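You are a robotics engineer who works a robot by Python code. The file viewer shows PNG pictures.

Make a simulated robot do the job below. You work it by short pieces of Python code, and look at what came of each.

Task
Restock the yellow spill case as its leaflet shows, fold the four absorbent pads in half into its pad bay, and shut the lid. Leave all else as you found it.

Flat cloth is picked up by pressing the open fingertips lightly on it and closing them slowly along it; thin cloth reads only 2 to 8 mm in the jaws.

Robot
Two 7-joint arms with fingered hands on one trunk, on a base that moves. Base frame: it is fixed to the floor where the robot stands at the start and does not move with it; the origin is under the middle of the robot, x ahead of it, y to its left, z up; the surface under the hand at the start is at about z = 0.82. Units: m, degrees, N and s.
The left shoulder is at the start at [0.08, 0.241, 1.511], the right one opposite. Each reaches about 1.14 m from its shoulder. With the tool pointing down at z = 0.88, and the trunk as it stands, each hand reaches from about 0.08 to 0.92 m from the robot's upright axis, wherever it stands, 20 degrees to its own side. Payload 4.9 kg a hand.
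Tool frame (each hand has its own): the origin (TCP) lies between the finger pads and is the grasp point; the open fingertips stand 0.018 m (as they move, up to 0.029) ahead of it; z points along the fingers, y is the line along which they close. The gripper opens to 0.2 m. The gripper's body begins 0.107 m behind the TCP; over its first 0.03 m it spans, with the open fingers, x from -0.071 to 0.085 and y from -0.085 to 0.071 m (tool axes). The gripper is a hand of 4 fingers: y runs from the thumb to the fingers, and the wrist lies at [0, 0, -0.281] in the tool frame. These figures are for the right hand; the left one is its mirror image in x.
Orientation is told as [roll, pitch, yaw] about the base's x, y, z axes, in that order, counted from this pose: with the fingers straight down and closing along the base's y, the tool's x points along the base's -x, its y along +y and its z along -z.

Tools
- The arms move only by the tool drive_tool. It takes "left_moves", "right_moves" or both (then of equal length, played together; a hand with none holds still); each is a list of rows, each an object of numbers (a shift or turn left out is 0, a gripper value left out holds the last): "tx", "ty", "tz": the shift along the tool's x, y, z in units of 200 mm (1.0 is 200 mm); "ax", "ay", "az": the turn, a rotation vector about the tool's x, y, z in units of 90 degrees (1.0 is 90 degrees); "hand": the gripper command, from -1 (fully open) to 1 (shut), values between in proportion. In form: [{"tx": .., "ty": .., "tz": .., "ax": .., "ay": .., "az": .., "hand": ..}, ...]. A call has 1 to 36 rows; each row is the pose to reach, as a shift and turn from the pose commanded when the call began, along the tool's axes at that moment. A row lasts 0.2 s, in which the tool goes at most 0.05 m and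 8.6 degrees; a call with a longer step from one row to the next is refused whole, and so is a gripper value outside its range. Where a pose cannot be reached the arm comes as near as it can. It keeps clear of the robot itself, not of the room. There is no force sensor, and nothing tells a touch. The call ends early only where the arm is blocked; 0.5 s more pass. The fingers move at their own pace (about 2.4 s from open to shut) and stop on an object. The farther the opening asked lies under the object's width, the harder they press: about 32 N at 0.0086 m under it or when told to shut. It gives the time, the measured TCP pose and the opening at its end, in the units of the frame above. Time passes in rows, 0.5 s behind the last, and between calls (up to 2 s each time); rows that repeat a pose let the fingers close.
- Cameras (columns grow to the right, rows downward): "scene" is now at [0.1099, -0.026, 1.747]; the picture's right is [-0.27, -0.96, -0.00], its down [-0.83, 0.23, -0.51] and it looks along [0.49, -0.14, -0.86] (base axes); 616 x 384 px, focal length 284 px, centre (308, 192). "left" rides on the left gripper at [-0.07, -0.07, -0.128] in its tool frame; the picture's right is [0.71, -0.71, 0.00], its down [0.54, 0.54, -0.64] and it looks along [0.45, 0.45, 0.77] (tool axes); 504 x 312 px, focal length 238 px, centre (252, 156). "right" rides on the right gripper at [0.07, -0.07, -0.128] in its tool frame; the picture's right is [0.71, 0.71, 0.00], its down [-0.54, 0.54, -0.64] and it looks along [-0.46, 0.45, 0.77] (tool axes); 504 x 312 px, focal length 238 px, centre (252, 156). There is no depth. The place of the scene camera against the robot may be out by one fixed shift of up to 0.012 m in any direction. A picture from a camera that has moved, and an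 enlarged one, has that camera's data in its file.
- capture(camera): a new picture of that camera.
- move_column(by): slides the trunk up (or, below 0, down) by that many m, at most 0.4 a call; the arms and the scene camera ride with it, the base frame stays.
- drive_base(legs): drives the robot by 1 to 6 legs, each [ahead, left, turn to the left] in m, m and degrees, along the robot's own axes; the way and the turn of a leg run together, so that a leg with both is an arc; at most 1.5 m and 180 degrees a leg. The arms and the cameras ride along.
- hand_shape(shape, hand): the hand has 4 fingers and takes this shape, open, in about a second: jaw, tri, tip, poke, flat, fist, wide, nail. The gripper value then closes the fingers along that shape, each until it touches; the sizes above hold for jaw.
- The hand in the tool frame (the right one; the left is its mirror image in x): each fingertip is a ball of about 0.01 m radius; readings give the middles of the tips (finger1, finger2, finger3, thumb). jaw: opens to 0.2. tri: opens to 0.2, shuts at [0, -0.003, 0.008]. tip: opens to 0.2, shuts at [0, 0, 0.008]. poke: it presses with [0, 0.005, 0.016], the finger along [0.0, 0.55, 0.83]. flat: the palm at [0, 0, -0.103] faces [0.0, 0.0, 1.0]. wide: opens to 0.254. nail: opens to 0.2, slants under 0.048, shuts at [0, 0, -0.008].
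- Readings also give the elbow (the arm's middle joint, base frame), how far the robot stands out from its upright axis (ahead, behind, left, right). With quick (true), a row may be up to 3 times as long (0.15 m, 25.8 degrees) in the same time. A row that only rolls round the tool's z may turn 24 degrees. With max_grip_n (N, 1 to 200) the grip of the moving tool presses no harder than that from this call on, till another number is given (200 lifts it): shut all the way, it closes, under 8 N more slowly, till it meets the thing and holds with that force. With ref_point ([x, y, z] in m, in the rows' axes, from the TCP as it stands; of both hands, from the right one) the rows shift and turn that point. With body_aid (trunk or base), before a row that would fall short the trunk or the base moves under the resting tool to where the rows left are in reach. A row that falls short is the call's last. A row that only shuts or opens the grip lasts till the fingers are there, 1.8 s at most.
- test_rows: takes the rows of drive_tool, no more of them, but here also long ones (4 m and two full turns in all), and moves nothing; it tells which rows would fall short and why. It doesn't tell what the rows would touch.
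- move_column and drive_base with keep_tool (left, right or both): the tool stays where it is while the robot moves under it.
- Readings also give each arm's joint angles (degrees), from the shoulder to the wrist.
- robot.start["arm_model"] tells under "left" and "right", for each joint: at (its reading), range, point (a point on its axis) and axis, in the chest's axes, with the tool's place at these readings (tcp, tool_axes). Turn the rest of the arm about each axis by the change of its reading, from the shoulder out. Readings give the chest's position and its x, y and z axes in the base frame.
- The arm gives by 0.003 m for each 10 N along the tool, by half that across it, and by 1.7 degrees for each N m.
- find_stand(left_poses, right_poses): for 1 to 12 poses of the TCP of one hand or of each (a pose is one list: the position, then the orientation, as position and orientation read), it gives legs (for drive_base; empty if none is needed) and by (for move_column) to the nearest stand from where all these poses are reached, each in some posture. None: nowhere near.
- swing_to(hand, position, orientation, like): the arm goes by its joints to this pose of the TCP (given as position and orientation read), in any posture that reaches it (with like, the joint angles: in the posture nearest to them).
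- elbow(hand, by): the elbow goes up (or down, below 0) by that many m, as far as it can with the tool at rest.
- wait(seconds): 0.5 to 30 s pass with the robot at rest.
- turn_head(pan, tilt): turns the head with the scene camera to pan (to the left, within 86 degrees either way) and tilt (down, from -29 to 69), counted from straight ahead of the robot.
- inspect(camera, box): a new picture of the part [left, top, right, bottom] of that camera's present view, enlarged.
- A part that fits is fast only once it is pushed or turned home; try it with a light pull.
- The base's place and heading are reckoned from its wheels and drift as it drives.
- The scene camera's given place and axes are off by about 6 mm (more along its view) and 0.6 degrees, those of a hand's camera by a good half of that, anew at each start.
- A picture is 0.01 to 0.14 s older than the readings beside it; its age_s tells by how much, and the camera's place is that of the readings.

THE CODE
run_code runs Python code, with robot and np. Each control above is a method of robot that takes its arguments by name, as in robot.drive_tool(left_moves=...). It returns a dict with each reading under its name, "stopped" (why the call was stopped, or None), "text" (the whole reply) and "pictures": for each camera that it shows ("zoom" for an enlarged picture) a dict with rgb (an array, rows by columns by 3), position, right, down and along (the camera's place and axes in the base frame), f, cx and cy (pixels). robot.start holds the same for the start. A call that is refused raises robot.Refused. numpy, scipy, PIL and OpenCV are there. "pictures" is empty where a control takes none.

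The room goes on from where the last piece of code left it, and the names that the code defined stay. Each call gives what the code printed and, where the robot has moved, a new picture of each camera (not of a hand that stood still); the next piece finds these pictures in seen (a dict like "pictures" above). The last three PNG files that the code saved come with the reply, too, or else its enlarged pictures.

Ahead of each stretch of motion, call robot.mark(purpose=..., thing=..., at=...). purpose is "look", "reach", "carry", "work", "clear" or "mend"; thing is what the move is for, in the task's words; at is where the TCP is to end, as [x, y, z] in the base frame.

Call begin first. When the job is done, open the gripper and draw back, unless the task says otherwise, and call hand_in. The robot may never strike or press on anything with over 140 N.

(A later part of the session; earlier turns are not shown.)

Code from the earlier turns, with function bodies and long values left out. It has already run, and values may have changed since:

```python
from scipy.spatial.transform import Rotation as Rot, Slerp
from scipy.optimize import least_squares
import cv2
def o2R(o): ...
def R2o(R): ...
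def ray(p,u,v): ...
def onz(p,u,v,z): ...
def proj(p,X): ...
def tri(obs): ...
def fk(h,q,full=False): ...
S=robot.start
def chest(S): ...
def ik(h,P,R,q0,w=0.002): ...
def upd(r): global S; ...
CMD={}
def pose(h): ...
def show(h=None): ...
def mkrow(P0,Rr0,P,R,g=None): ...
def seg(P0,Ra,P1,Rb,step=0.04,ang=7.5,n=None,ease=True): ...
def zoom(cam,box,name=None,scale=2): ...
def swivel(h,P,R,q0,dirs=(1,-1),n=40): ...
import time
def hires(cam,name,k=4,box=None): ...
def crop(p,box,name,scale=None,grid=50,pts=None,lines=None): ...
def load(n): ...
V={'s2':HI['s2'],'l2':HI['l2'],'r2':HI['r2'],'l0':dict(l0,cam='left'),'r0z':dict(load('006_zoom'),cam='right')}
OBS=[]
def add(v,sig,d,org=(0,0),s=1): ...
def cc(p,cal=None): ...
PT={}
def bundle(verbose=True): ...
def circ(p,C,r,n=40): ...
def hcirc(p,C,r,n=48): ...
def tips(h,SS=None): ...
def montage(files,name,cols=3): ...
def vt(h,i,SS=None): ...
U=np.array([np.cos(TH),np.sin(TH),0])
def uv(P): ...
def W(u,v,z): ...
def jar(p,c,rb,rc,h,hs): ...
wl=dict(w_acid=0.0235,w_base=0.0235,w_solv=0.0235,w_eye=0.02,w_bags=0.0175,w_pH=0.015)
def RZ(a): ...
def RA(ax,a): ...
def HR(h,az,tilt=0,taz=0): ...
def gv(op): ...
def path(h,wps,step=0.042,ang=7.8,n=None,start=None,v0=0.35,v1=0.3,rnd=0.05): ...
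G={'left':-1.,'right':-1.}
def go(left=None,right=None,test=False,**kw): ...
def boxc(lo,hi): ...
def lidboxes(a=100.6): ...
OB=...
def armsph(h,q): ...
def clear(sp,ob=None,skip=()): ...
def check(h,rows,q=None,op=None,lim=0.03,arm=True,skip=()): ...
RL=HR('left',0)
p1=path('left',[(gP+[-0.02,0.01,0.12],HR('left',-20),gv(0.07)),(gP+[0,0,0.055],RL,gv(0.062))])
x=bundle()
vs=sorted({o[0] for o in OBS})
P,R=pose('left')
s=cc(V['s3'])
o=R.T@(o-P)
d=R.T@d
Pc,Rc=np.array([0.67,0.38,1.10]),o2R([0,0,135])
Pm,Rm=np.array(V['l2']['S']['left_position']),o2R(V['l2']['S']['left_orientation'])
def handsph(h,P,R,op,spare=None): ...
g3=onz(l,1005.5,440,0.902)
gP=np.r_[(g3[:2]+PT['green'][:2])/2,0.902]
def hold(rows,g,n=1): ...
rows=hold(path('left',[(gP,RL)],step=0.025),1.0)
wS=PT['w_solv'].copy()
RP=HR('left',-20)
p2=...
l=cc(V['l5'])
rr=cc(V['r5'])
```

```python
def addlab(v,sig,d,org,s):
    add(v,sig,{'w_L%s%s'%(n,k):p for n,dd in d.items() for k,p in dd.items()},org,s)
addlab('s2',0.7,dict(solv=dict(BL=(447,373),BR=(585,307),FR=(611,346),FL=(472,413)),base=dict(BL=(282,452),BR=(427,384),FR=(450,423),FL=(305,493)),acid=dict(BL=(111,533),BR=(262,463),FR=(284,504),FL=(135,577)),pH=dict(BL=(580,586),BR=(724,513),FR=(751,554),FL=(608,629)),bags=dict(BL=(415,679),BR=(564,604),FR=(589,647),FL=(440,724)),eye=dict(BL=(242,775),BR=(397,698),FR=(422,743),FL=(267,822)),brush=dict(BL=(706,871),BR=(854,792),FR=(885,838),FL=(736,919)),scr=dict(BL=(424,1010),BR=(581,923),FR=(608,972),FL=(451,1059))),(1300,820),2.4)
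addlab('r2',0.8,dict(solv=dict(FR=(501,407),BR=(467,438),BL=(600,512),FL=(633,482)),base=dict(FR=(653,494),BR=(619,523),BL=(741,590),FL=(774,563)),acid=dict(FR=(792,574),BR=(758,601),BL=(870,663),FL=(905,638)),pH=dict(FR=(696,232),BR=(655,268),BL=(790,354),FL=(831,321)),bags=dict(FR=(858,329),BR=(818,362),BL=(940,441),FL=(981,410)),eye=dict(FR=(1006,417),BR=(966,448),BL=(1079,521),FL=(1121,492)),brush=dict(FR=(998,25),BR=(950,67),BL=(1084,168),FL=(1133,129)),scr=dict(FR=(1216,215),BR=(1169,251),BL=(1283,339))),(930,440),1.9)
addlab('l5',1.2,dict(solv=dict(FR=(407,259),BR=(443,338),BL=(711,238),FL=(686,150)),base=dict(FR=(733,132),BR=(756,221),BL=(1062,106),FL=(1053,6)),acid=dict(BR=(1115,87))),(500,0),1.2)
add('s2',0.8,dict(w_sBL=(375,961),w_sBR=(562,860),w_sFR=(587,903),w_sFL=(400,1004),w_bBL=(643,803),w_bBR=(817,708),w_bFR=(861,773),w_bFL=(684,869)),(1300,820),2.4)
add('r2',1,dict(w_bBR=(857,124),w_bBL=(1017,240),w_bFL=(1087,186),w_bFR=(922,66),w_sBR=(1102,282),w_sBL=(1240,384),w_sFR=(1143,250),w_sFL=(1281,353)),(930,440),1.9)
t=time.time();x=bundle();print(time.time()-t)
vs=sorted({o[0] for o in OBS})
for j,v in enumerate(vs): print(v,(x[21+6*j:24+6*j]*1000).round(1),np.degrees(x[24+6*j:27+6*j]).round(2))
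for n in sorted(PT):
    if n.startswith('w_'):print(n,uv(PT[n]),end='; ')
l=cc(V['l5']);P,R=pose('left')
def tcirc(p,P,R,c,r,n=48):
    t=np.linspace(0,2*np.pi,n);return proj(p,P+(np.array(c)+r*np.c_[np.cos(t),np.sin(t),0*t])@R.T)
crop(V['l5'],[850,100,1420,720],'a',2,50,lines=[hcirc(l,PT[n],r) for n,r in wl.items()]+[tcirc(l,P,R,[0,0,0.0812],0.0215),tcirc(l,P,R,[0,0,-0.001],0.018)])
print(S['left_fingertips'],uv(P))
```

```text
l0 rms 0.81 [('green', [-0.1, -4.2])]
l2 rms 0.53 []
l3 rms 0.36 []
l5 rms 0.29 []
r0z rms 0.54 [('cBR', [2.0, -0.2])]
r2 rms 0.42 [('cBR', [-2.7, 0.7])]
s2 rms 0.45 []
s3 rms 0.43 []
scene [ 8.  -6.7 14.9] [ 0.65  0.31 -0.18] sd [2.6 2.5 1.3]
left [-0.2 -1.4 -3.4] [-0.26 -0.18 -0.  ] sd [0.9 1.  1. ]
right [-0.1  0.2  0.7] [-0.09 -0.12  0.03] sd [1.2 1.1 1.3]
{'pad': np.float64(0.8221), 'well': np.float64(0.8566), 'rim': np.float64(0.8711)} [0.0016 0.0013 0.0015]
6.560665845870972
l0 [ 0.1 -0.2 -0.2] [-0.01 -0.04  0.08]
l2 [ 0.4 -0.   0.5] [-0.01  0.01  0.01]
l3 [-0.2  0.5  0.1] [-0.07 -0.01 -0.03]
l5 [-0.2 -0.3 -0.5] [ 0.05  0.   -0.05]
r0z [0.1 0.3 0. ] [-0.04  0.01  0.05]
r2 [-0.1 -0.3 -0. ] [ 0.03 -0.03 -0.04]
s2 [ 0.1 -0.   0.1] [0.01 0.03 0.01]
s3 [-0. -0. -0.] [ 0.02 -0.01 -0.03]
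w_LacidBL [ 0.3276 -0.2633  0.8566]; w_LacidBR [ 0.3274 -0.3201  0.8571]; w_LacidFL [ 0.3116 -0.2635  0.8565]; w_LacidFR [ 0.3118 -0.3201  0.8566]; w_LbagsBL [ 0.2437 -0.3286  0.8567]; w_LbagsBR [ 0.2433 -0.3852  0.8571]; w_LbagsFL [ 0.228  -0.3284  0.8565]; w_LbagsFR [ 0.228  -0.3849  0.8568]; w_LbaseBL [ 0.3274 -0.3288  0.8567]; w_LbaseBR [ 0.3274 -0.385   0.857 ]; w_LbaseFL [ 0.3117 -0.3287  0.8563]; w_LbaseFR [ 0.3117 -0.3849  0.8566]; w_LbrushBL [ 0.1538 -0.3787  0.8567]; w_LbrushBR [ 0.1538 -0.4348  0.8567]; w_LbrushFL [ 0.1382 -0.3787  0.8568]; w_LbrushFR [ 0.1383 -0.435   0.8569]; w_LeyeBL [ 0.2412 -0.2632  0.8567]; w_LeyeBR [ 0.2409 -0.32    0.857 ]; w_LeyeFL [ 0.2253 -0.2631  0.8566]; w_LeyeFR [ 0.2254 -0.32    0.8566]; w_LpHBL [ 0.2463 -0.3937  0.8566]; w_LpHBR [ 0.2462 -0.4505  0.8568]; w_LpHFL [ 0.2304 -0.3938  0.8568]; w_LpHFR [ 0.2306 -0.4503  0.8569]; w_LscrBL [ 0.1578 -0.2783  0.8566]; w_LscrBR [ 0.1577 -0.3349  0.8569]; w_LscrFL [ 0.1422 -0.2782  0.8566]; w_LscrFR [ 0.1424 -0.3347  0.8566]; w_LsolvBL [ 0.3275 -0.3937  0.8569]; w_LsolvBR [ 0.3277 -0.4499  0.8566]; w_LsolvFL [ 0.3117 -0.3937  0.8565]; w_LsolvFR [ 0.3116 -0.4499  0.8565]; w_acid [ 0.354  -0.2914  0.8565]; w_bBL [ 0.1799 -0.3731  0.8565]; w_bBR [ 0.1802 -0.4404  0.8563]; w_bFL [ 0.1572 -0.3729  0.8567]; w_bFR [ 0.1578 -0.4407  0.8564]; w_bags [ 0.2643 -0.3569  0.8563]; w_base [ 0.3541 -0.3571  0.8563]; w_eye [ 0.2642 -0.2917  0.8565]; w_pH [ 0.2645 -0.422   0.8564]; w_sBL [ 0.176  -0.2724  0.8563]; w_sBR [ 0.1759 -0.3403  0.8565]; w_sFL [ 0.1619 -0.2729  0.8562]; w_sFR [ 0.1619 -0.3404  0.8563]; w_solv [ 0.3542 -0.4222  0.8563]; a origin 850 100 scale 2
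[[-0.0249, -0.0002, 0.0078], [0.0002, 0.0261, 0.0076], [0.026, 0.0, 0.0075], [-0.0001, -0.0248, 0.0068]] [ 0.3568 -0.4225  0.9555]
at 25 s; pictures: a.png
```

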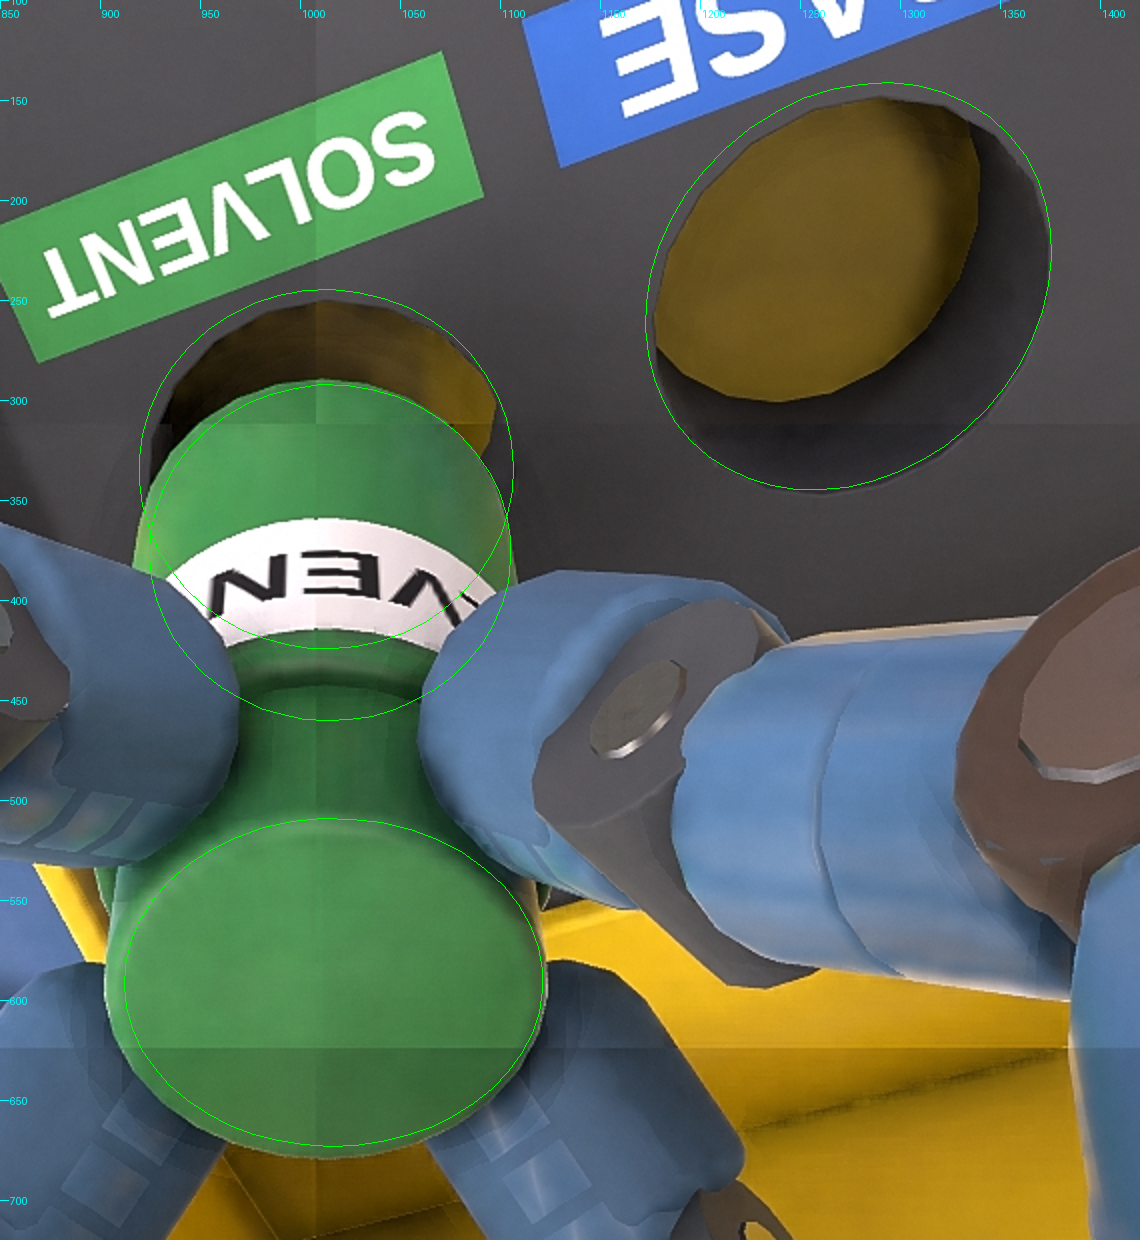

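```python
show('left')
P,R=pose('left');T=W(0.3554,-0.4220,0.946)
rows=path('left',[(T,RP),(T-[0,0,0.019],RP)],step=0.008,rnd=0.004,v0=0.7,v1=0.7)
r=go(left=rows)
V['l6']=hires('left','l6',box=[130,0,370,230]);l=cc(V['l6']);P,R=pose('left')
crop(V['l6'],[850,100,1420,720],'a',1.5,50,lines=[hcirc(l,PT[n],r) for n,r in wl.items()]+[tcirc(l,P,R,[0,0,-0.001],0.018)]);print(S['left_fingertips'])
```

```text
left [0.4232, -0.356, 0.9555] [0.0, -0.1, -145.0] open 0.0343 jaw q [-21.4, 60.3, -86.4, 74.3, 60.4, -85.0, 41.1] elbow [0.4279, 0.0602, 1.2898]
left 4 rows; at uv [ 0.3537 -0.4215  0.9265] err mm [-1.7  0.5 -0.5] deg [-0.1 -0.3 -0.3] open 0.034 q [-22.2, 58.6, -87.1, 72.2, 58.6, -82.9, 40.0] elbow uv [ 0.4242 -0.0155  1.2788] t 26.4
a origin 850 100 scale 1.5
[[-0.0249, -0.0002, 0.0078], [0.0002, 0.0261, 0.0076], [0.026, 0.0, 0.0075], [-0.0001, -0.0248, 0.0068]]
at 26 s; pictures: scene, left, a.png
```

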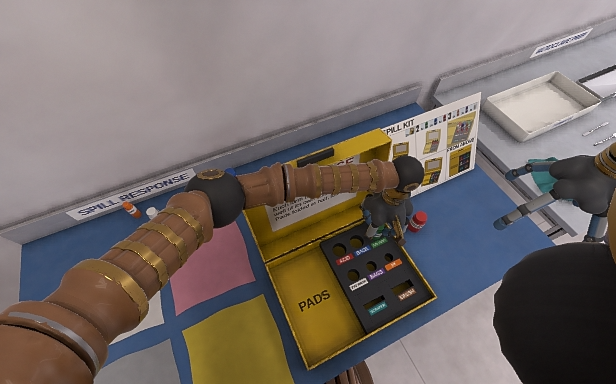

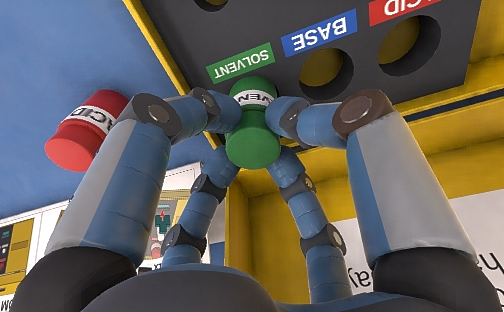

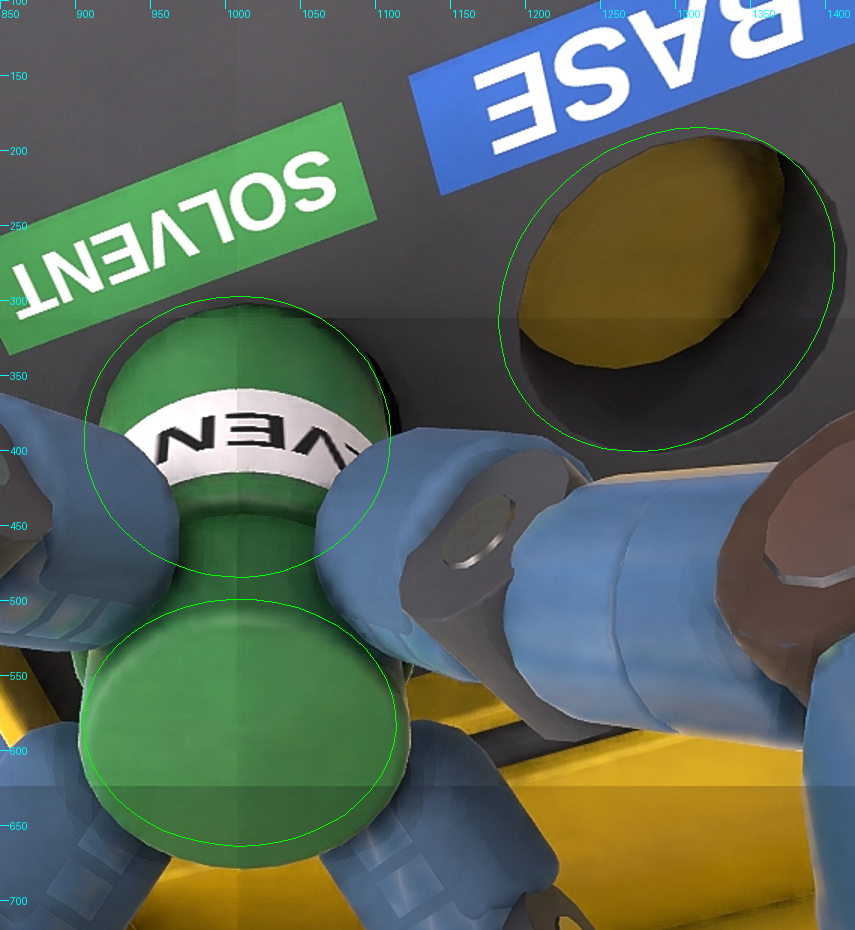

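```python
for v in ('l2','l3','l4','l5','l6'):
    p=V[v];Sx=p['S'];P=np.array(Sx['left_position']);R=o2R(Sx['left_orientation']);M=np.array([p['right'],p['down'],p['along']]).T
    Mn=np.array([[0.7071,-0.7071,0],[0.5432,0.5432,-0.6402],[0.4527,0.4527,0.7682]]).T
    print(v,p['cx'],p['cy'],p['f'],R.T@(p['position']-P),np.degrees(Rot.from_matrix(Mn.T@R.T@M).as_rotvec()).round(2))
P,R=pose('left')
rows=path('left',[(P+[0,0.0005,-0.0205],R)],step=0.012,v0=0.7,v1=0.6)
rows=hold(rows,gv(0.056))
r=go(left=rows);print(S['left_fingertips'])
```

```text
l2 1008.0 624.0 952.4 [-0.0724 -0.0698 -0.1293] [-0.23 -0.07  0.04]
l3 1008.0 624.0 952.4 [-0.0694 -0.0707 -0.1281] [-0.17  0.06  0.05]
l4 1008.0 624.0 952.4 [-0.07   -0.07   -0.1283] [-0.09  0.03  0.02]
l5 1008.0 624.0 952.4 [-0.0707 -0.0697 -0.1276] [-0.19 -0.05  0.08]
l6 1008.0 624.0 952.4 [-0.0694 -0.0698 -0.129 ] [-0.22  0.03  0.01]
left 4 rows; at uv [ 0.3541 -0.4207  0.9075] err mm [0.2 0.3 1.5] deg [-0. -0. -0.] open 0.0569 q [-22.8, 57.3, -87.3, 70.1, 57.7, -81.2, 39.0] elbow uv [ 0.4176 -0.0143  1.2703] t 28.4
[[-0.0375, -0.0001, 0.0082], [0.0001, 0.0384, 0.0074], [0.0367, 0.0002, 0.0085], [-0.0001, -0.037, 0.0078]]
at 28 s; pictures: scene, left
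```

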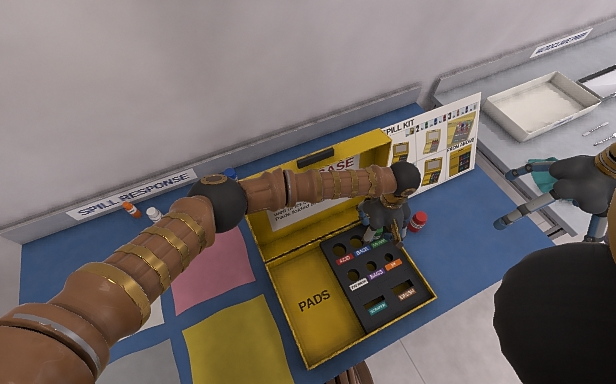

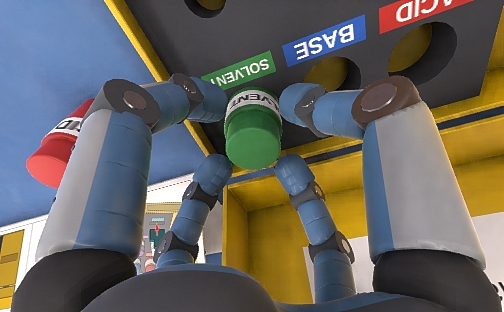

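```python
def meas(h): return np.array(S[h+'_position']),o2R(S[h+'_orientation'])
CMD={'left':(W(0.3543,-0.4210,0.9065),RP),'right':(np.array([0.267,-0.6585,1.1413]),o2R([0.05,0.05,0.05]))}
def pose(h): return CMD[h][0].copy(),CMD[h][1].copy()
def go(left=None,right=None,test=False,gain=0.25,**kw):
    pl={h:list(p) for h,p in(('left',left),('right',right)) if p};n=max(len(p) for p in pl.values())
    for p in pl.values(): p+= [p[-1]]*(n-len(p))
    r=None;m=int(np.ceil(n/36));sz=int(np.ceil(n/m))
    if test:
        idx=np.unique(np.linspace(0,n-1,min(n,36)).round().astype(int))
        r=robot.test_rows(**{h+'_moves':[mkrow(*pose(h),*p[j]) for j in idx] for h,p in pl.items()});print(n,'rows:',r['text'][:1200]);return r
    for i in range(0,n,sz):
        a={h+'_moves':[mkrow(*pose(h),*x) for x in p[i:i+sz]] for h,p in pl.items()}
        r=upd(robot.drive_tool(**a,**kw))
        for h,p in pl.items():
            x=p[min(i+sz,n)-1];CMD[h]=(x[0].copy(),x[1].copy());G[h]=x[2]
        if r['stopped']:
            print(r['text'])
            for h in pl: CMD[h]=meas(h)
            break
    for h,p in pl.items():
        P,R=meas(h);e=P-p[-1][0];er=Rot.from_matrix(R@p[-1][1].T).as_rotvec()
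        print(h,n,'rows; at uv',uv(P),'err mm',(uv(e)*1000).round(1),'deg',np.degrees(er).round(1),'open',S[h+'_opening'],'q',S[h+'_joint angles'],'elbow uv',uv(np.array(S[h+'_elbow'])).round(3),'t',S['clock'])
        if not r['stopped'] and np.linalg.norm(e)<0.005: CMD[h]=(CMD[h][0]+gain*e,Rot.from_rotvec(gain*er).as_matrix()@CMD[h][1])
    extra=[x for x in r['text'].split('\n') if x and not any(x.startswith(k) for k in('clock','left_','right_','trunk','robot x','stands','chest','head'))]
    if extra:print(extra)
    return r
RR=HR('right',0)
for nm,P,R in(('red',W(0.3243,-0.5773,0.903),RR),('acid',W(0.354,-0.2914,0.93),RR),('purple',W(0.5226,-0.454,0.903),HR('right',180,30,180)),('purple',W(0.5226,-0.454,0.903),HR('right',90,30,180))):
    print(nm)
    for q0 in([-80,-55,70,120,50,-100,-30],[70,60,-90,110,60,-90,-30]):
        best=min([ik('right',P,R,q0[:6]+[q7]) for q7 in(-120,0,120)],key=lambda x:x[1]);print('   ',best[0].round(),round(best[1],3),uv(best[2]))
for o in swivel('right',W(0.3243,-0.5773,0.96),RR,[-80,-55,70,120,50,-100,-30],dirs=(1,),n=22):
    for x in o: print('  ',*x)
```

```text
red
    [-77. -60.  64. 113.  52. -81. -35.] 0.0 [-0.0788 -0.615   1.2741]
    [  99.   67. -120.  113.   56.  -74.  -30.] 0.0 [-0.0617 -0.6456  1.3194]
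acid
    [-95. -47.  56. 130.  38. -97.  -0.] 0.0 [ 0.0424 -0.5645  1.1896]
    [  77.   57. -125.  130.   43.  -89.    9.] 0.0 [ 0.0907 -0.61    1.2466]
purple
    [ -24.   37.   57.   70.  -50. -115.   92.] 0.0 [ 0.3235 -0.2166  1.1686]
    [  47.   54.  -90.   70.   64. -107.  152.] 0.0 [ 0.2696 -0.5333  1.2513]
purple
    [-30.  62. 101.  70. -90. -89. 172.] 0.028 [ 0.4158 -0.1528  1.2936]
    [  47.   56.  -93.   70.   68. -105. -117.] 0.0 [ 0.2741 -0.5394  1.2623]
   [ -69.  -45.   77.  118.   44. -101.  -46.] 14 [ 0.01 -0.54  1.19]
   [ -66.  -34.   82.  118.   36. -109.  -56.] 6 [ 0.02 -0.48  1.14]
   [ -64.  -23.   88.  118.   26. -115.  -67.] 0 [ 0.04 -0.42  1.1 ]
   [ -65.  -13.   95.  118.   15. -119.  -78.] -4 [ 0.07 -0.36  1.08]
   [ -70.   -7.  105.  118.    8. -120.  -85.] -5 [ 0.09 -0.32  1.07]
   [ -82.   -4.  118.  118.    4. -120.  -89.] -5 [ 0.11 -0.3   1.07]
   [ -95.   -3.  132.  118.    3. -120.  -91.] -5 [ 0.11 -0.29  1.07]
   [-109.   -3.  147.  118.    2. -121.  -92.] -6 [ 0.12 -0.29  1.07]
   [-123.   -2.  161.  118.    1. -121.  -93.] -16 [ 0.12 -0.28  1.07]
   [-137.   -2.  175.  118.    0. -121.  -93.] -30 [ 0.12 -0.28  1.07]
at 28 s; pictures: none, as the robot has not moved
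```

```python
bP=np.r_[PT['blue'][:2],0.902]
P,R=pose('left')
pa=path('left',[(P+[0,0,0.07]-0.005*U,),(W(0.28,-0.30,1.0),HR('left',-15)),(W(0.27,0.0,1.02),HR('left',-5),gv(0.064)),(W(0.42,0.11,1.03),RL),(W(0.66,0.09,1.02),),(bP+[0,0,0.085],),(bP+[0,0,0.045],)],rnd=0.04)
check('left',pa,op=0.056)
robot.mark(purpose='reach',thing='blue base jar',at=bP.tolist())
r=go(left=pa)
V['l7']=hires('left','l7',box=[130,0,370,230]);l=cc(V['l7'])
crop(V['l7'],[750,150,1270,700],'a',1.5,50,lines=jar(l,PT['blue'],0.0216,0.0188,0.083,0.062))
z=zoom('scene',[305,205,450,345],'b',1.5)
```

```text
left 29 rows; close: {} ik err 0.0 q [  20.   70. -100.   67.   75.  -73.   15.] elbow [0.54 0.26 1.36]
left 29 rows; at uv [ 0.767  -0.0627  0.9491] err mm [ 0.5 -0.8  2.1] deg [ 0.1 -0.1  0. ] open 0.064 q [20.6, 72.5, -102.9, 68.7, 77.5, -71.9, 16.9] elbow uv [0.546 0.267 1.37 ] t 34.8
["left joints allow a turn about the tool's z of: [190.0, -160.0]"]
a origin 750 150 scale 1.5
at 35 s; pictures: scene, left, a.png, b.png
```

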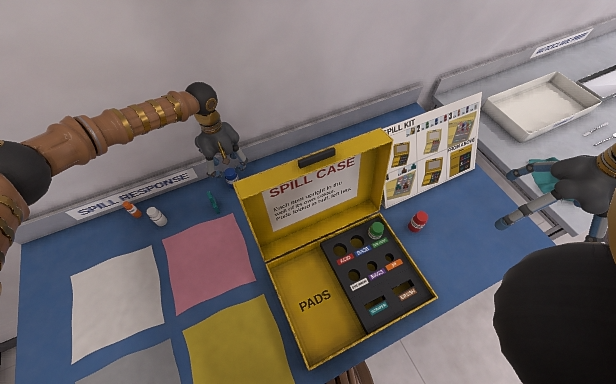

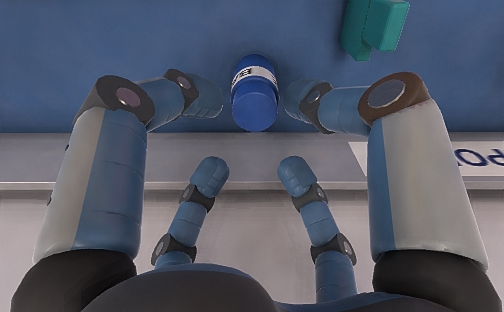

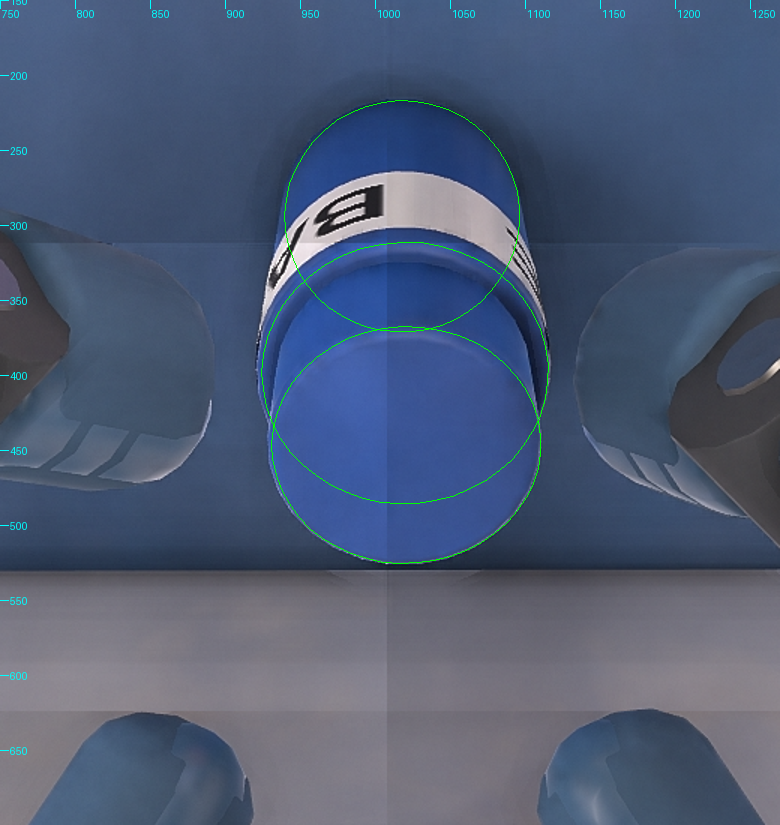

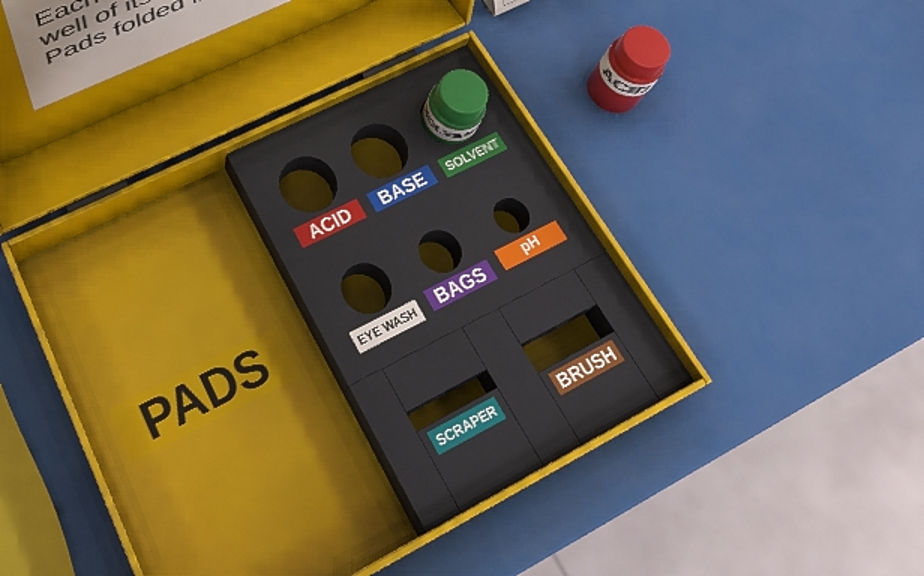

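```python
from scipy.ndimage import map_coordinates,gaussian_filter
WELL=dict(solv=W(0.3548,-0.4222,0.8564),base=W(0.3548,-0.3569,0.8564),acid=W(0.3548,-0.2916,0.8564),pH=W(0.2648,-0.4222,0.8564),bags=W(0.2648,-0.3569,0.8564),eye=W(0.2648,-0.2916,0.8564),brush=W(0.169,-0.4068,0.8564),scr=W(0.169,-0.3065,0.8564))
WR=dict(solv=0.0229,base=0.0229,acid=0.0229,pH=0.0145,bags=0.017,eye=0.0196)
LAB={}
for n in WELL:
    c=np.mean([uv(PT['w_L'+n+k]) for k in('BL','BR','FR','FL')],0)
    LAB[n]=np.array([W(c[0]+a*0.00785,c[1]+b*0.02825,0.8567) for a,b in((1,1),(1,-1),(-1,-1),(-1,1))])
def edges(p,X,Tn,rng=14,thr=6):
    """X: 3D points, Tn: 3D tangents; strongest colour edge along the image normal"""
    im=p.setdefault('_g',gaussian_filter(p['rgb'].astype(np.float32),(1,1,0)))
    a=proj(p,X);b=proj(p,X+Tn*1e-4);t=b-a;t/=np.linalg.norm(t,axis=1)[:,None];nn=np.c_[-t[:,1],t[:,0]]
    ss=np.arange(-rng,rng+0.1,0.5);Q=a[:,None]+ss[None,:,None]*nn[:,None]
    v=np.stack([map_coordinates(im[...,c],[Q[...,1]-0.5,Q[...,0]-0.5],order=1) for c in range(3)],-1)
    g=np.linalg.norm(v[:,2:]-v[:,:-2],axis=2);k=g.argmax(1);ok=(g.max(1)>thr)&(k>0)&(k<g.shape[1]-1)&(v.max(2).min(1)>0)
    return a+ss[1:-1][k][:,None]*nn,nn,ok
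def fitcam(p,labs,rngs=(16,8,4)):
    p0=cc(p);p0['_g']=gaussian_filter(p['rgb'].astype(np.float32),(1,1,0));X=[];Tn=[]
    for n in labs:
        for i in range(4):
            A,B=LAB[n][i],LAB[n][(i+1)%4]
            for t in np.linspace(0.12,0.88,10 if i%2==0 else 6):X.append(A+(B-A)*t);Tn.append((B-A)/np.linalg.norm(B-A))
    X=np.array(X);Tn=np.array(Tn);x=np.zeros(6)
    def cam(x):
        R=Rot.from_rotvec(x[3:]).as_matrix();return dict(p0,position=p0['position']+x[:3],right=R@p0['right'],down=R@p0['down'],along=R@p0['along'])
    for rng in rngs:
        E,nn,ok=edges(cam(x),X,Tn,rng)
        f=lambda x:np.r_[((proj(cam(x),X[ok])-E[ok])*nn[ok]).sum(1)/1.5,x[:3]/0.001,x[3:]/0.002]
        x=least_squares(f,x,loss='cauchy',x_scale=0.001).x
    res=f(x)[:-6]*1.5;print('camera fix mm',(uv(x[:3])*1000).round(1),'deg',np.degrees(x[3:]).round(2),'edges',ok.sum(),'/',len(ok),'median res',np.median(np.abs(res)).round(2))
    return cam(x)
def fitarc(p,c,r,span=75,rngs=(14,7,4),fitr=False,thr=4):
    c=np.array(c,float);d=p['position']-c;a0=np.arctan2(d[1],d[0]);t=a0+np.radians(np.linspace(-span,span,41));D=np.c_[np.cos(t),np.sin(t),0*t];Tn=np.c_[-np.sin(t),np.cos(t),0*t];x=np.zeros(3)
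    for rng in rngs:
        pts=lambda x:c+[x[0],x[1],0]+(r+x[2])*D
        E,nn,ok=edges(p,pts(x),Tn,rng,thr)
        f=lambda x:np.r_[((proj(p,pts(x)[ok])-E[ok])*nn[ok]).sum(1),x[:2]/0.004,x[2]/(0.001 if fitr else 0.00002)]
        x=least_squares(f,x,loss='cauchy',x_scale=0.001).x
    return c+[x[0],x[1],0],r+x[2],E[ok]
def align(h,name,well,rb,depth,labs):
    V[name]=hires(h,name,box=[0,0,504,200]);p=fitcam(V[name],labs);P,R=pose(h)
    b,r_,E=fitarc(p,P+[0,0,-depth],rb)
    d=WELL[well]-b;d[2]=0
    print('bottom uv',uv(b),'well uv',uv(WELL[well]),'move mm',(uv(d)*1000).round(1))
    u=proj(p,b);crop(V[name],[u[0]-330,max(0,u[1]-300),u[0]+330,u[1]+330],'a',1.5,50,pts=E[::2],lines=[hcirc(p,WELL[n],r) for n,r in WR.items()]+[hcirc(p,b,r_)]+[proj(p,np.r_[L,L[:1]]) for L in LAB.values()])
    return d
rows=hold(path('left',[(bP,RL)],step=0.025),1.0)
r=go(left=rows,max_grip_n=15);print(S['left_fingertips'])
if 0.028<S['left_opening']<0.04:
    w=WELL['base']
    p2=path('left',[(bP+[0,0,0.06],),(W(0.72,0.0,1.03),),(W(0.62,0.10,1.03),),(W(0.42,0.11,1.03),),(W(0.27,0.0,1.02),),(W(0.28,-0.27,1.01),),(np.r_[w[:2],0.995],),(np.r_[w[:2],0.952],)],rnd=0.04)
    check('left',p2,op=0.033)
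    robot.mark(purpose='carry',thing='blue base jar',at=[float(w[0]),float(w[1]),0.906])
    r=go(left=p2)
    d=align('left','l8','base',0.0216,0.0813,['solv','base','acid'])
```

```text
left 5 rows; at uv [ 0.7667 -0.0622  0.9035] err mm [ 0.3 -0.4  1.5] deg [ 0.1 -0.1  0. ] open 0.0352 q [18.8, 69.5, -104.1, 63.7, 76.6, -68.7, 14.8] elbow uv [0.537 0.25  1.348] t 37.6
["left joints allow a turn about the tool's z of: [180.0, -160.0]"]
[[-0.0257, 0.0002, 0.0079], [-0.0004, 0.0256, 0.0085], [0.0255, 0.0001, 0.0075], [-0.0001, -0.0274, 0.0086]]
left 28 rows; close: {} ik err 0.0 q [-13.  58. -90.  86.  58. -87.  64.] elbow [0.45 0.04 1.27]
left 28 rows; at uv [ 0.3527 -0.3557  0.9528] err mm [-2.1  1.2  0.8] deg [0.1 0.  0. ] open 0.0337 q [-11.6, 57.3, -90.3, 87.5, 57.2, -88.4, 64.4] elbow uv [0.454 0.05  1.266] t 43.7
["left joints allow a turn about the tool's z of: [240.0, -130.0]"]
camera fix mm [-0.4  0.1  0.7] deg [0.   0.07 0.  ] edges 96 / 96 median res 0.94
bottom uv [ 0.3505 -0.3552  0.8709] well uv [ 0.3548 -0.3569  0.8564] move mm [ 4.3 -1.7  0. ]
a origin 683 70 scale 1.5
at 44 s; pictures: scene, left, a.png
```

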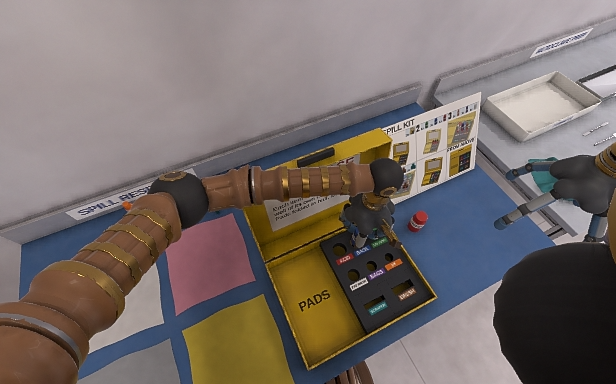

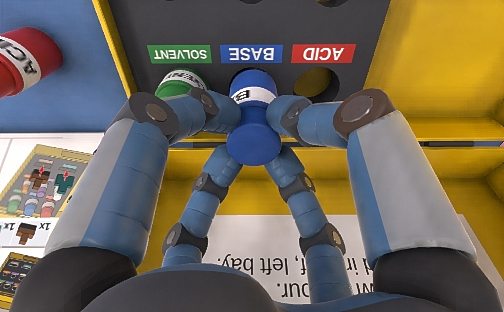

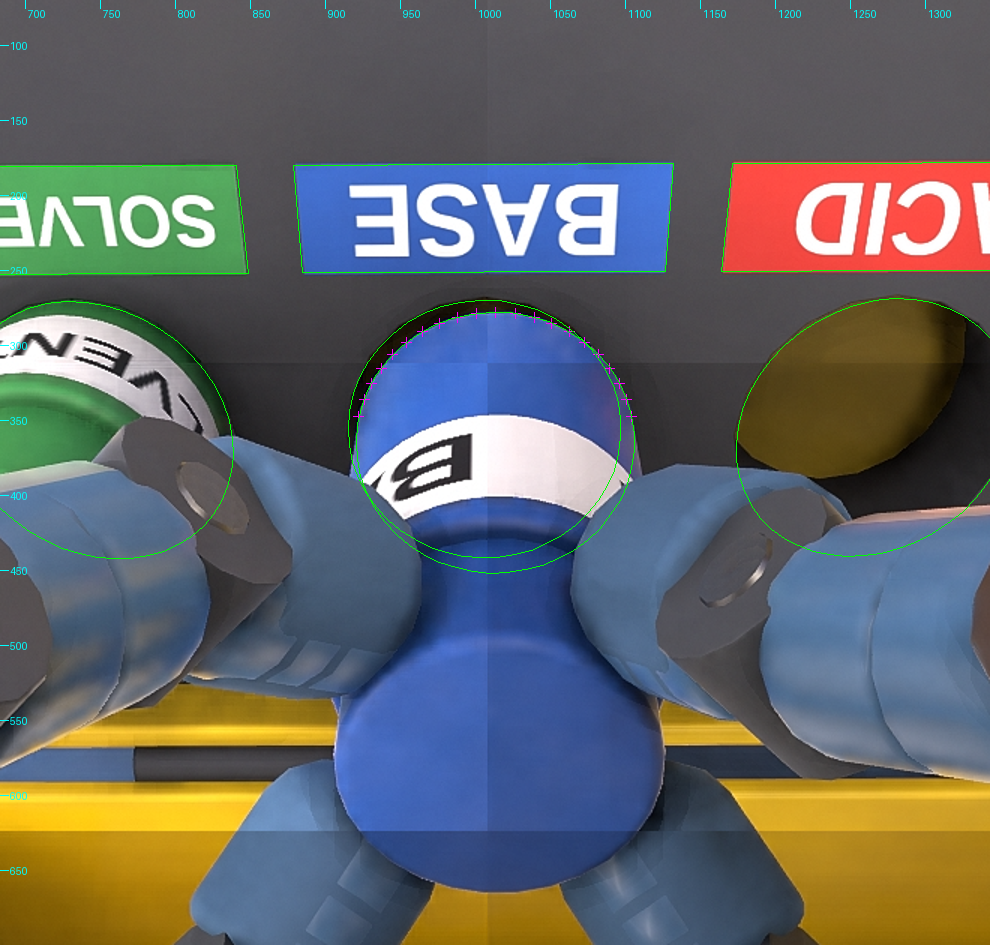

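```python
def insert(h,d,zf,zmid=None,**kw):
    before=robot.capture(camera=h)['pictures'][h]['rgb'].astype(float)
    P,R=pose(h);T=P+d;T[2]=zmid or P[2]-0.005
    rows=path(h,[(T,R),(np.r_[T[:2],zf],R)],step=0.009,rnd=0.003,v0=0.55,v1=0.8)
    r=go(**{h:rows},gain=0,**kw);after=r['pictures'][h]['rgb'].astype(float)
    a=cv2.cvtColor(before.astype(np.uint8),cv2.COLOR_RGB2GRAY)[125:175,225:282].astype(np.float32);b=cv2.cvtColor(after.astype(np.uint8),cv2.COLOR_RGB2GRAY)[125:175,225:282].astype(np.float32)
    sh=cv2.phaseCorrelate(a,b,cv2.createHanningWindow(a.shape[::-1],cv2.CV_32F))[0]
    ez=meas(h)[0][2]-zf;print('shift of the held thing in the picture px',np.round(sh,2),'z short mm',round(ez*1000,1),S[h+'_fingertips'])
    return (not r['stopped']) and abs(ez)<0.004 and np.hypot(*sh)<3
ok=insert('left',d-0.0003*U,0.9065);print(ok)
if ok:
    robot.mark(purpose='clear',thing='blue base jar',at=(pose('left')[0]+[0,0,0.08]).tolist())
    r=go(left=[(*pose('left'),gv(0.054))])
```

```text
left 6 rows; at uv [ 0.3578 -0.3566  0.9079] err mm [-0.5  1.7  1.4] deg [0.1 0.  0. ] open 0.033 q [-12.6, 54.8, -91.0, 82.4, 55.0, -84.8, 61.8] elbow uv [0.441 0.046 1.252] t 45.3
["left joints allow a turn about the tool's z of: [240.0, -130.0]"]
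Traceback (most recent call last):
  File "code27", line 10, in <module>
    ok=insert('left',d-0.0003*U,0.9065);print(ok)
  File "code27", line 5, in insert
    r=go(**{h:rows},gain=0,**kw);after=r['pictures'][h]['rgb'].astype(float)
                                       ~~~~~~~~~~~~~^^^
KeyError: 'left'
at 45 s; pictures: scene, left
```

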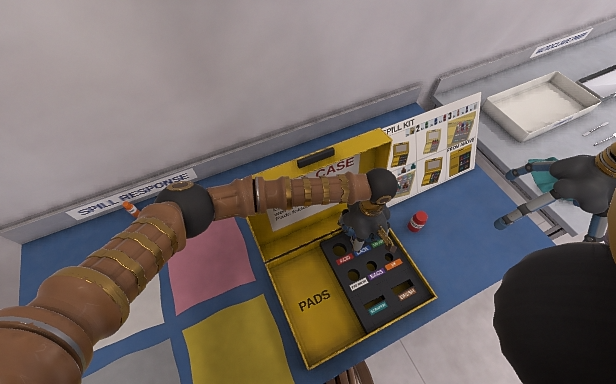

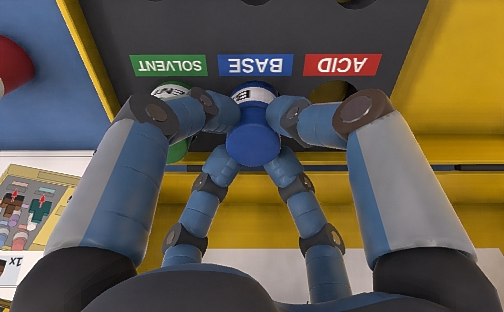

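```python
def insert(h,d,zf,zmid=None,**kw):
    before=robot.capture(camera=h)['pictures'][h]['rgb']
    P,R=pose(h);T=P+d;T[2]=zmid or P[2]-0.005
    rows=path(h,[(T,R),(np.r_[T[:2],zf],R)],step=0.009,rnd=0.003,v0=0.55,v1=0.8)
    r=go(**{h:rows},gain=0,**kw);after=robot.capture(camera=h)['pictures'][h]['rgb']
    a=cv2.cvtColor(before,cv2.COLOR_RGB2GRAY)[125:175,225:282].astype(np.float32);b=cv2.cvtColor(after,cv2.COLOR_RGB2GRAY)[125:175,225:282].astype(np.float32)
    sh=cv2.phaseCorrelate(a,b,cv2.createHanningWindow(a.shape[::-1],cv2.CV_32F))[0]
    ez=meas(h)[0][2]-zf;print('shift of the held thing in the picture px',np.round(sh,2),'z short mm',round(ez*1000,1),S[h+'_fingertips'])
    return (not r['stopped']) and abs(ez)<0.004 and np.hypot(*sh)<3
robot.mark(purpose='clear',thing='blue base jar',at=(pose('left')[0]+[0,0,0.08]).tolist())
r=go(left=[(*pose('left'),gv(0.052))],gain=0)
s=cc(V['s2']);print('skirting foot',uv(onz(s,2,903,0)),uv(onz(s,66,877,0)))
l=cc(V['l3'])
def onu(p,a,b,u):
    o,d=ray(p,a,b);return o+d*(u-o@U)/(d@U)
tp=uv(onu(l,1000,688,0.8425));print('splash top',tp,uv(onz(l,1000,720,tp[2])))
crop(V['s2'],[0,800,300,1450],'a',1.5,50)
```

```text
left 1 rows; at uv [ 0.3578 -0.358   0.9067] err mm [-0.5  0.3  0.2] deg [-0.  -0.1  0. ] open 0.0528 q [-12.5, 54.7, -91.2, 82.5, 54.8, -84.6, 61.8] elbow uv [0.438 0.049 1.252] t 46.4
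["left joints allow a turn about the tool's z of: [240.0, -130.0]"]
skirting foot [1.7044 1.4375 0.    ] [1.7133 1.3445 0.    ]
splash top [0.8425 0.1385 0.9108] [0.8543 0.1384 0.9108]
a origin 0 800 scale 1.5
at 46 s; pictures: scene, left, a.png
```

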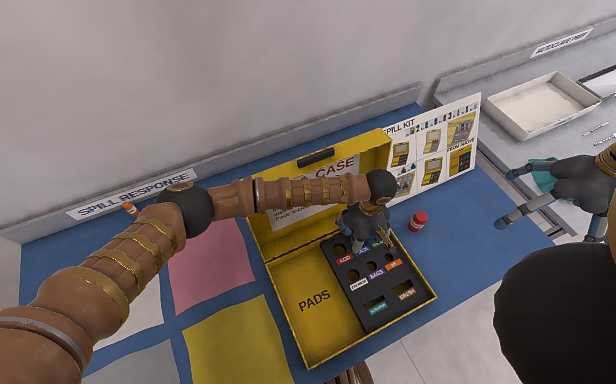

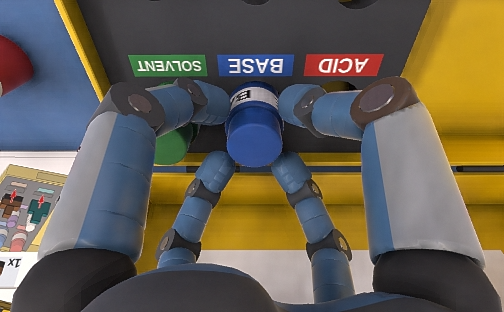

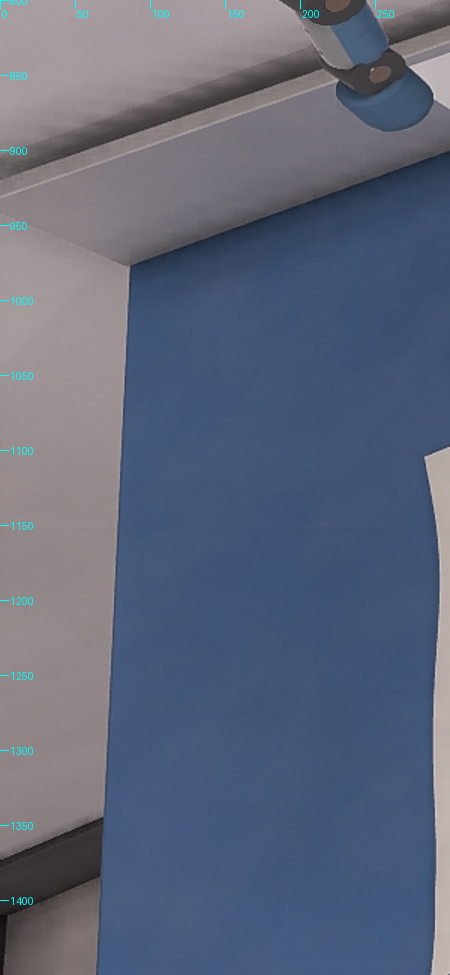

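```python
print('skirting foot',uv(onz(s,8,1409,0)),uv(onz(s,65,1385,0)),'top',uv(onz(s,65,1346,0.1)))
oP=np.r_[PT['orange'][:2],0.903]
P,R=pose('left')
pa=path('left',[(P+[0,0,0.07]-0.005*U,),(W(0.28,-0.27,1.01),),(W(0.28,0.0,1.02),),(W(0.45,0.15,1.02),RL,gv(0.046)),(oP+[0,0,0.10]-0.04*U,),(oP+[0,0,0.04],)],rnd=0.04)
check('left',pa+[(oP,RL,0.5)],op=0.04)
l=cc(V['l2']);print(uv(PT['orange']))
l=cc(V['l4']);crop(V['l4'],[504,0,1512,900],'a',1,100)
```

```text
skirting foot [0.8628 1.3743 0.    ] [0.8622 1.3079 0.    ] top [0.8688 1.2318 0.1   ]
left 28 rows; close: {'wall': (0.009, 26), 'splash': (-0.0, 27), 'arm-wall': (0.022, 26)} ik err 0.0 q [  50.   74. -112.   70.   81.  -64.  -10.] elbow [0.47 0.47 1.37]
[0.791  0.2921 0.9033]
a origin 504 0 scale 1
at 46 s; pictures: a.png
```

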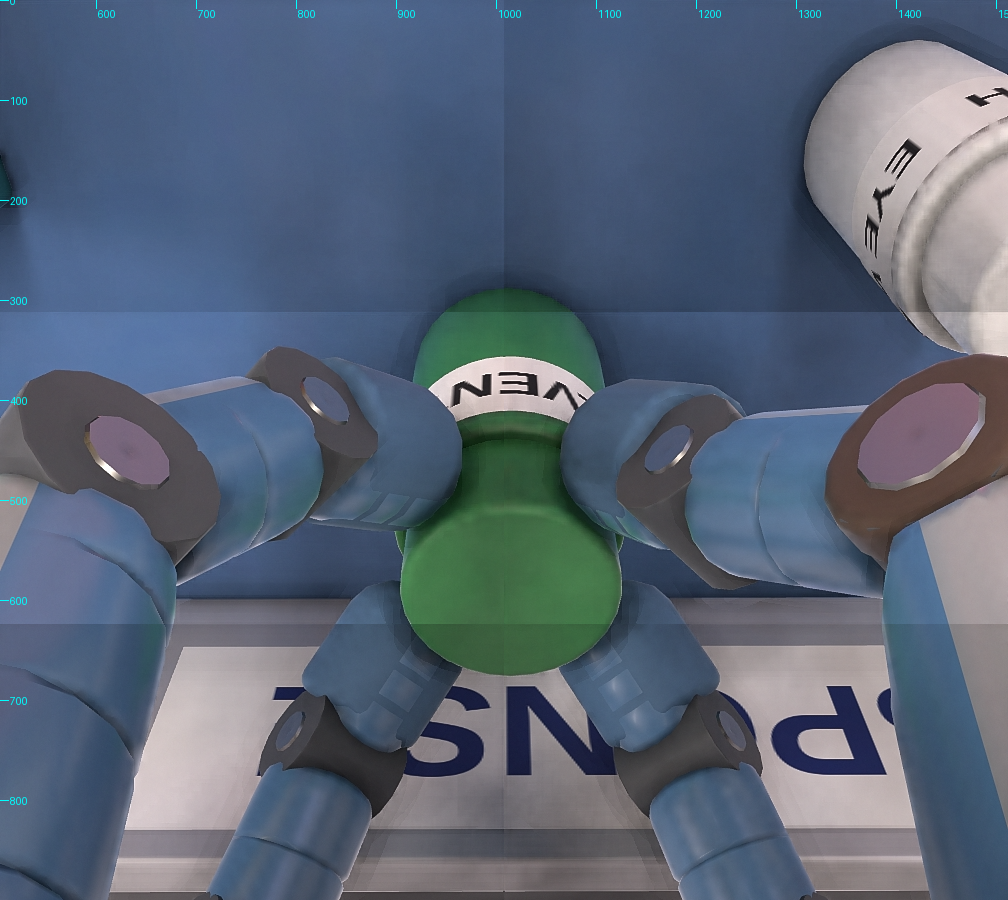

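```python
OB['wall']=boxc([0.872,-2,0],[1.2,2,3]);OB['splash']=boxc([0.8425,-2,0],[0.856,2,0.912])
check('left',pa+[(oP,RL,0.5)],op=0.04)
robot.mark(purpose='reach',thing='orange pH vial',at=oP.tolist())
r=go(left=pa)
V['l9']=hires('left','l9',box=[130,0,370,230]);l=cc(V['l9']);ZT=0.821
crop(V['l9'],[750,150,1270,700],'a',1.5,50,lines=jar(l,PT['orange'],0.0133,0.0105,0.082,0.064))
qa=np.array(S['right_joint angles']);c,C=chest(S)
for P in (W(0.2,-0.62,1.1),W(0.25,-0.6,1.05),W(0.3243,-0.5773,1.0),W(0.2,-0.68,1.14)):
  for q0 in ([90,55,-100,120,60,-100,-30],[75,40,-80,120,50,-110,-30]):
    q,e,el=ik('right',P,RR,q0);print(uv(P),q.round(),round(e,4),uv(el).round(2))
    print('   ',np.array([uv(C@fk('right',qa+(q-qa)*s_)[0]+c) for s_ in np.linspace(0,1,7)]).round(2).tolist())
```

```text
left 28 rows; close: {'wall': (0.016, 26), 'splash': (0.008, 27), 'arm-wall': (0.029, 26)} ik err 0.0 q [  50.   74. -112.   70.   81.  -64.  -10.] elbow [0.47 0.47 1.37]
left 27 rows; at uv [0.7932 0.2911 0.9421] err mm [ 2.2 -1.  -0.9] deg [ 0.  -0.1 -0.1] open 0.0465 q [51.9, 77.7, -112.3, 75.5, 82.8, -65.5, -7.6] elbow uv [0.466 0.486 1.402] t 52.9
["left joints allow a turn about the tool's z of: [160.0, -180.0]"]
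a origin 750 150 scale 1.5
[ 0.2  -0.62  1.1 ] [ 107.  110. -124.  132.   83.  -52.  -33.] 0.0 [-0.12 -0.65  1.64]
    [[0.15, -0.69, 1.14], [0.28, -0.39, 0.99], [0.53, -0.24, 1.18], [0.62, -0.21, 1.44], [0.62, -0.2, 1.47], [0.56, -0.36, 1.27], [0.2, -0.62, 1.1]]
[ 0.2  -0.62  1.1 ] [ 107.  110. -124.  132.   83.  -52.  -33.] 0.0 [-0.12 -0.65  1.64]
    [[0.15, -0.69, 1.14], [0.28, -0.39, 0.99], [0.53, -0.24, 1.18], [0.62, -0.21, 1.44], [0.62, -0.2, 1.47], [0.56, -0.36, 1.27], [0.2, -0.62, 1.1]]
[ 0.25 -0.6   1.05] [ 107.   89. -117.  129.   72.  -70.  -30.] 0.0 [-0.13 -0.66  1.49]
    [[0.15, -0.69, 1.14], [0.23, -0.41, 0.97], [0.47, -0.25, 1.09], [0.61, -0.23, 1.31], [0.64, -0.26, 1.38], [0.57, -0.39, 1.23], [0.25, -0.6, 1.05]]
[ 0.25 -0.6   1.05] [ 107.   89. -117.  129.   72.  -70.  -30.] 0.0 [-0.13 -0.66  1.49]
    [[0.15, -0.69, 1.14], [0.23, -0.41, 0.97], [0.47, -0.25, 1.09], [0.61, -0.23, 1.31], [0.64, -0.26, 1.38], [0.57, -0.39, 1.23], [0.25, -0.6, 1.05]]
[ 0.3243 -0.5773  1.    ] [ 106.   59. -105.  122.   56.  -95.  -37.] 0.0 [-0.09 -0.6   1.27]
    [[0.15, -0.69, 1.14], [0.16, -0.45, 0.96], [0.34, -0.27, 0.98], [0.52, -0.25, 1.11], [0.6, -0.31, 1.2], [0.55, -0.43, 1.14], [0.32, -0.58, 1.0]]
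[ 0.3243 -0.5773  1.    ] [ 107.   56. -104.  122.   54.  -97.  -38.] 0.0 [-0.09 -0.59  1.25]
    [[0.15, -0.69, 1.14], [0.15, -0.45, 0.96], [0.33, -0.27, 0.97], [0.51, -0.25, 1.09], [0.59, -0.32, 1.18], [0.55, -0.44, 1.14], [0.32, -0.58, 1.0]]
[ 0.2  -0.68  1.14] [ 107.  116. -123.  125.   96.  -50.  -47.] 0.0 [-0.12 -0.63  1.69]
    [[0.15, -0.69, 1.14], [0.29, -0.39, 0.99], [0.54, -0.24, 1.2], [0.63, -0.21, 1.47], [0.63, -0.2, 1.49], [0.57, -0.39, 1.29], [0.2, -0.68, 1.14]]
[ 0.2  -0.68  1.14] [ 107.  116. -123.  125.   96.  -50.  -47.] 0.0 [-0.12 -0.63  1.69]
    [[0.15, -0.69, 1.14], [0.29, -0.39, 0.99], [0.54, -0.24, 1.2], [0.63, -0.21, 1.47], [0.63, -0.2, 1.49], [0.57, -0.39, 1.29], [0.2, -0.68, 1.14]]
at 53 s; pictures: scene, left, a.png
```

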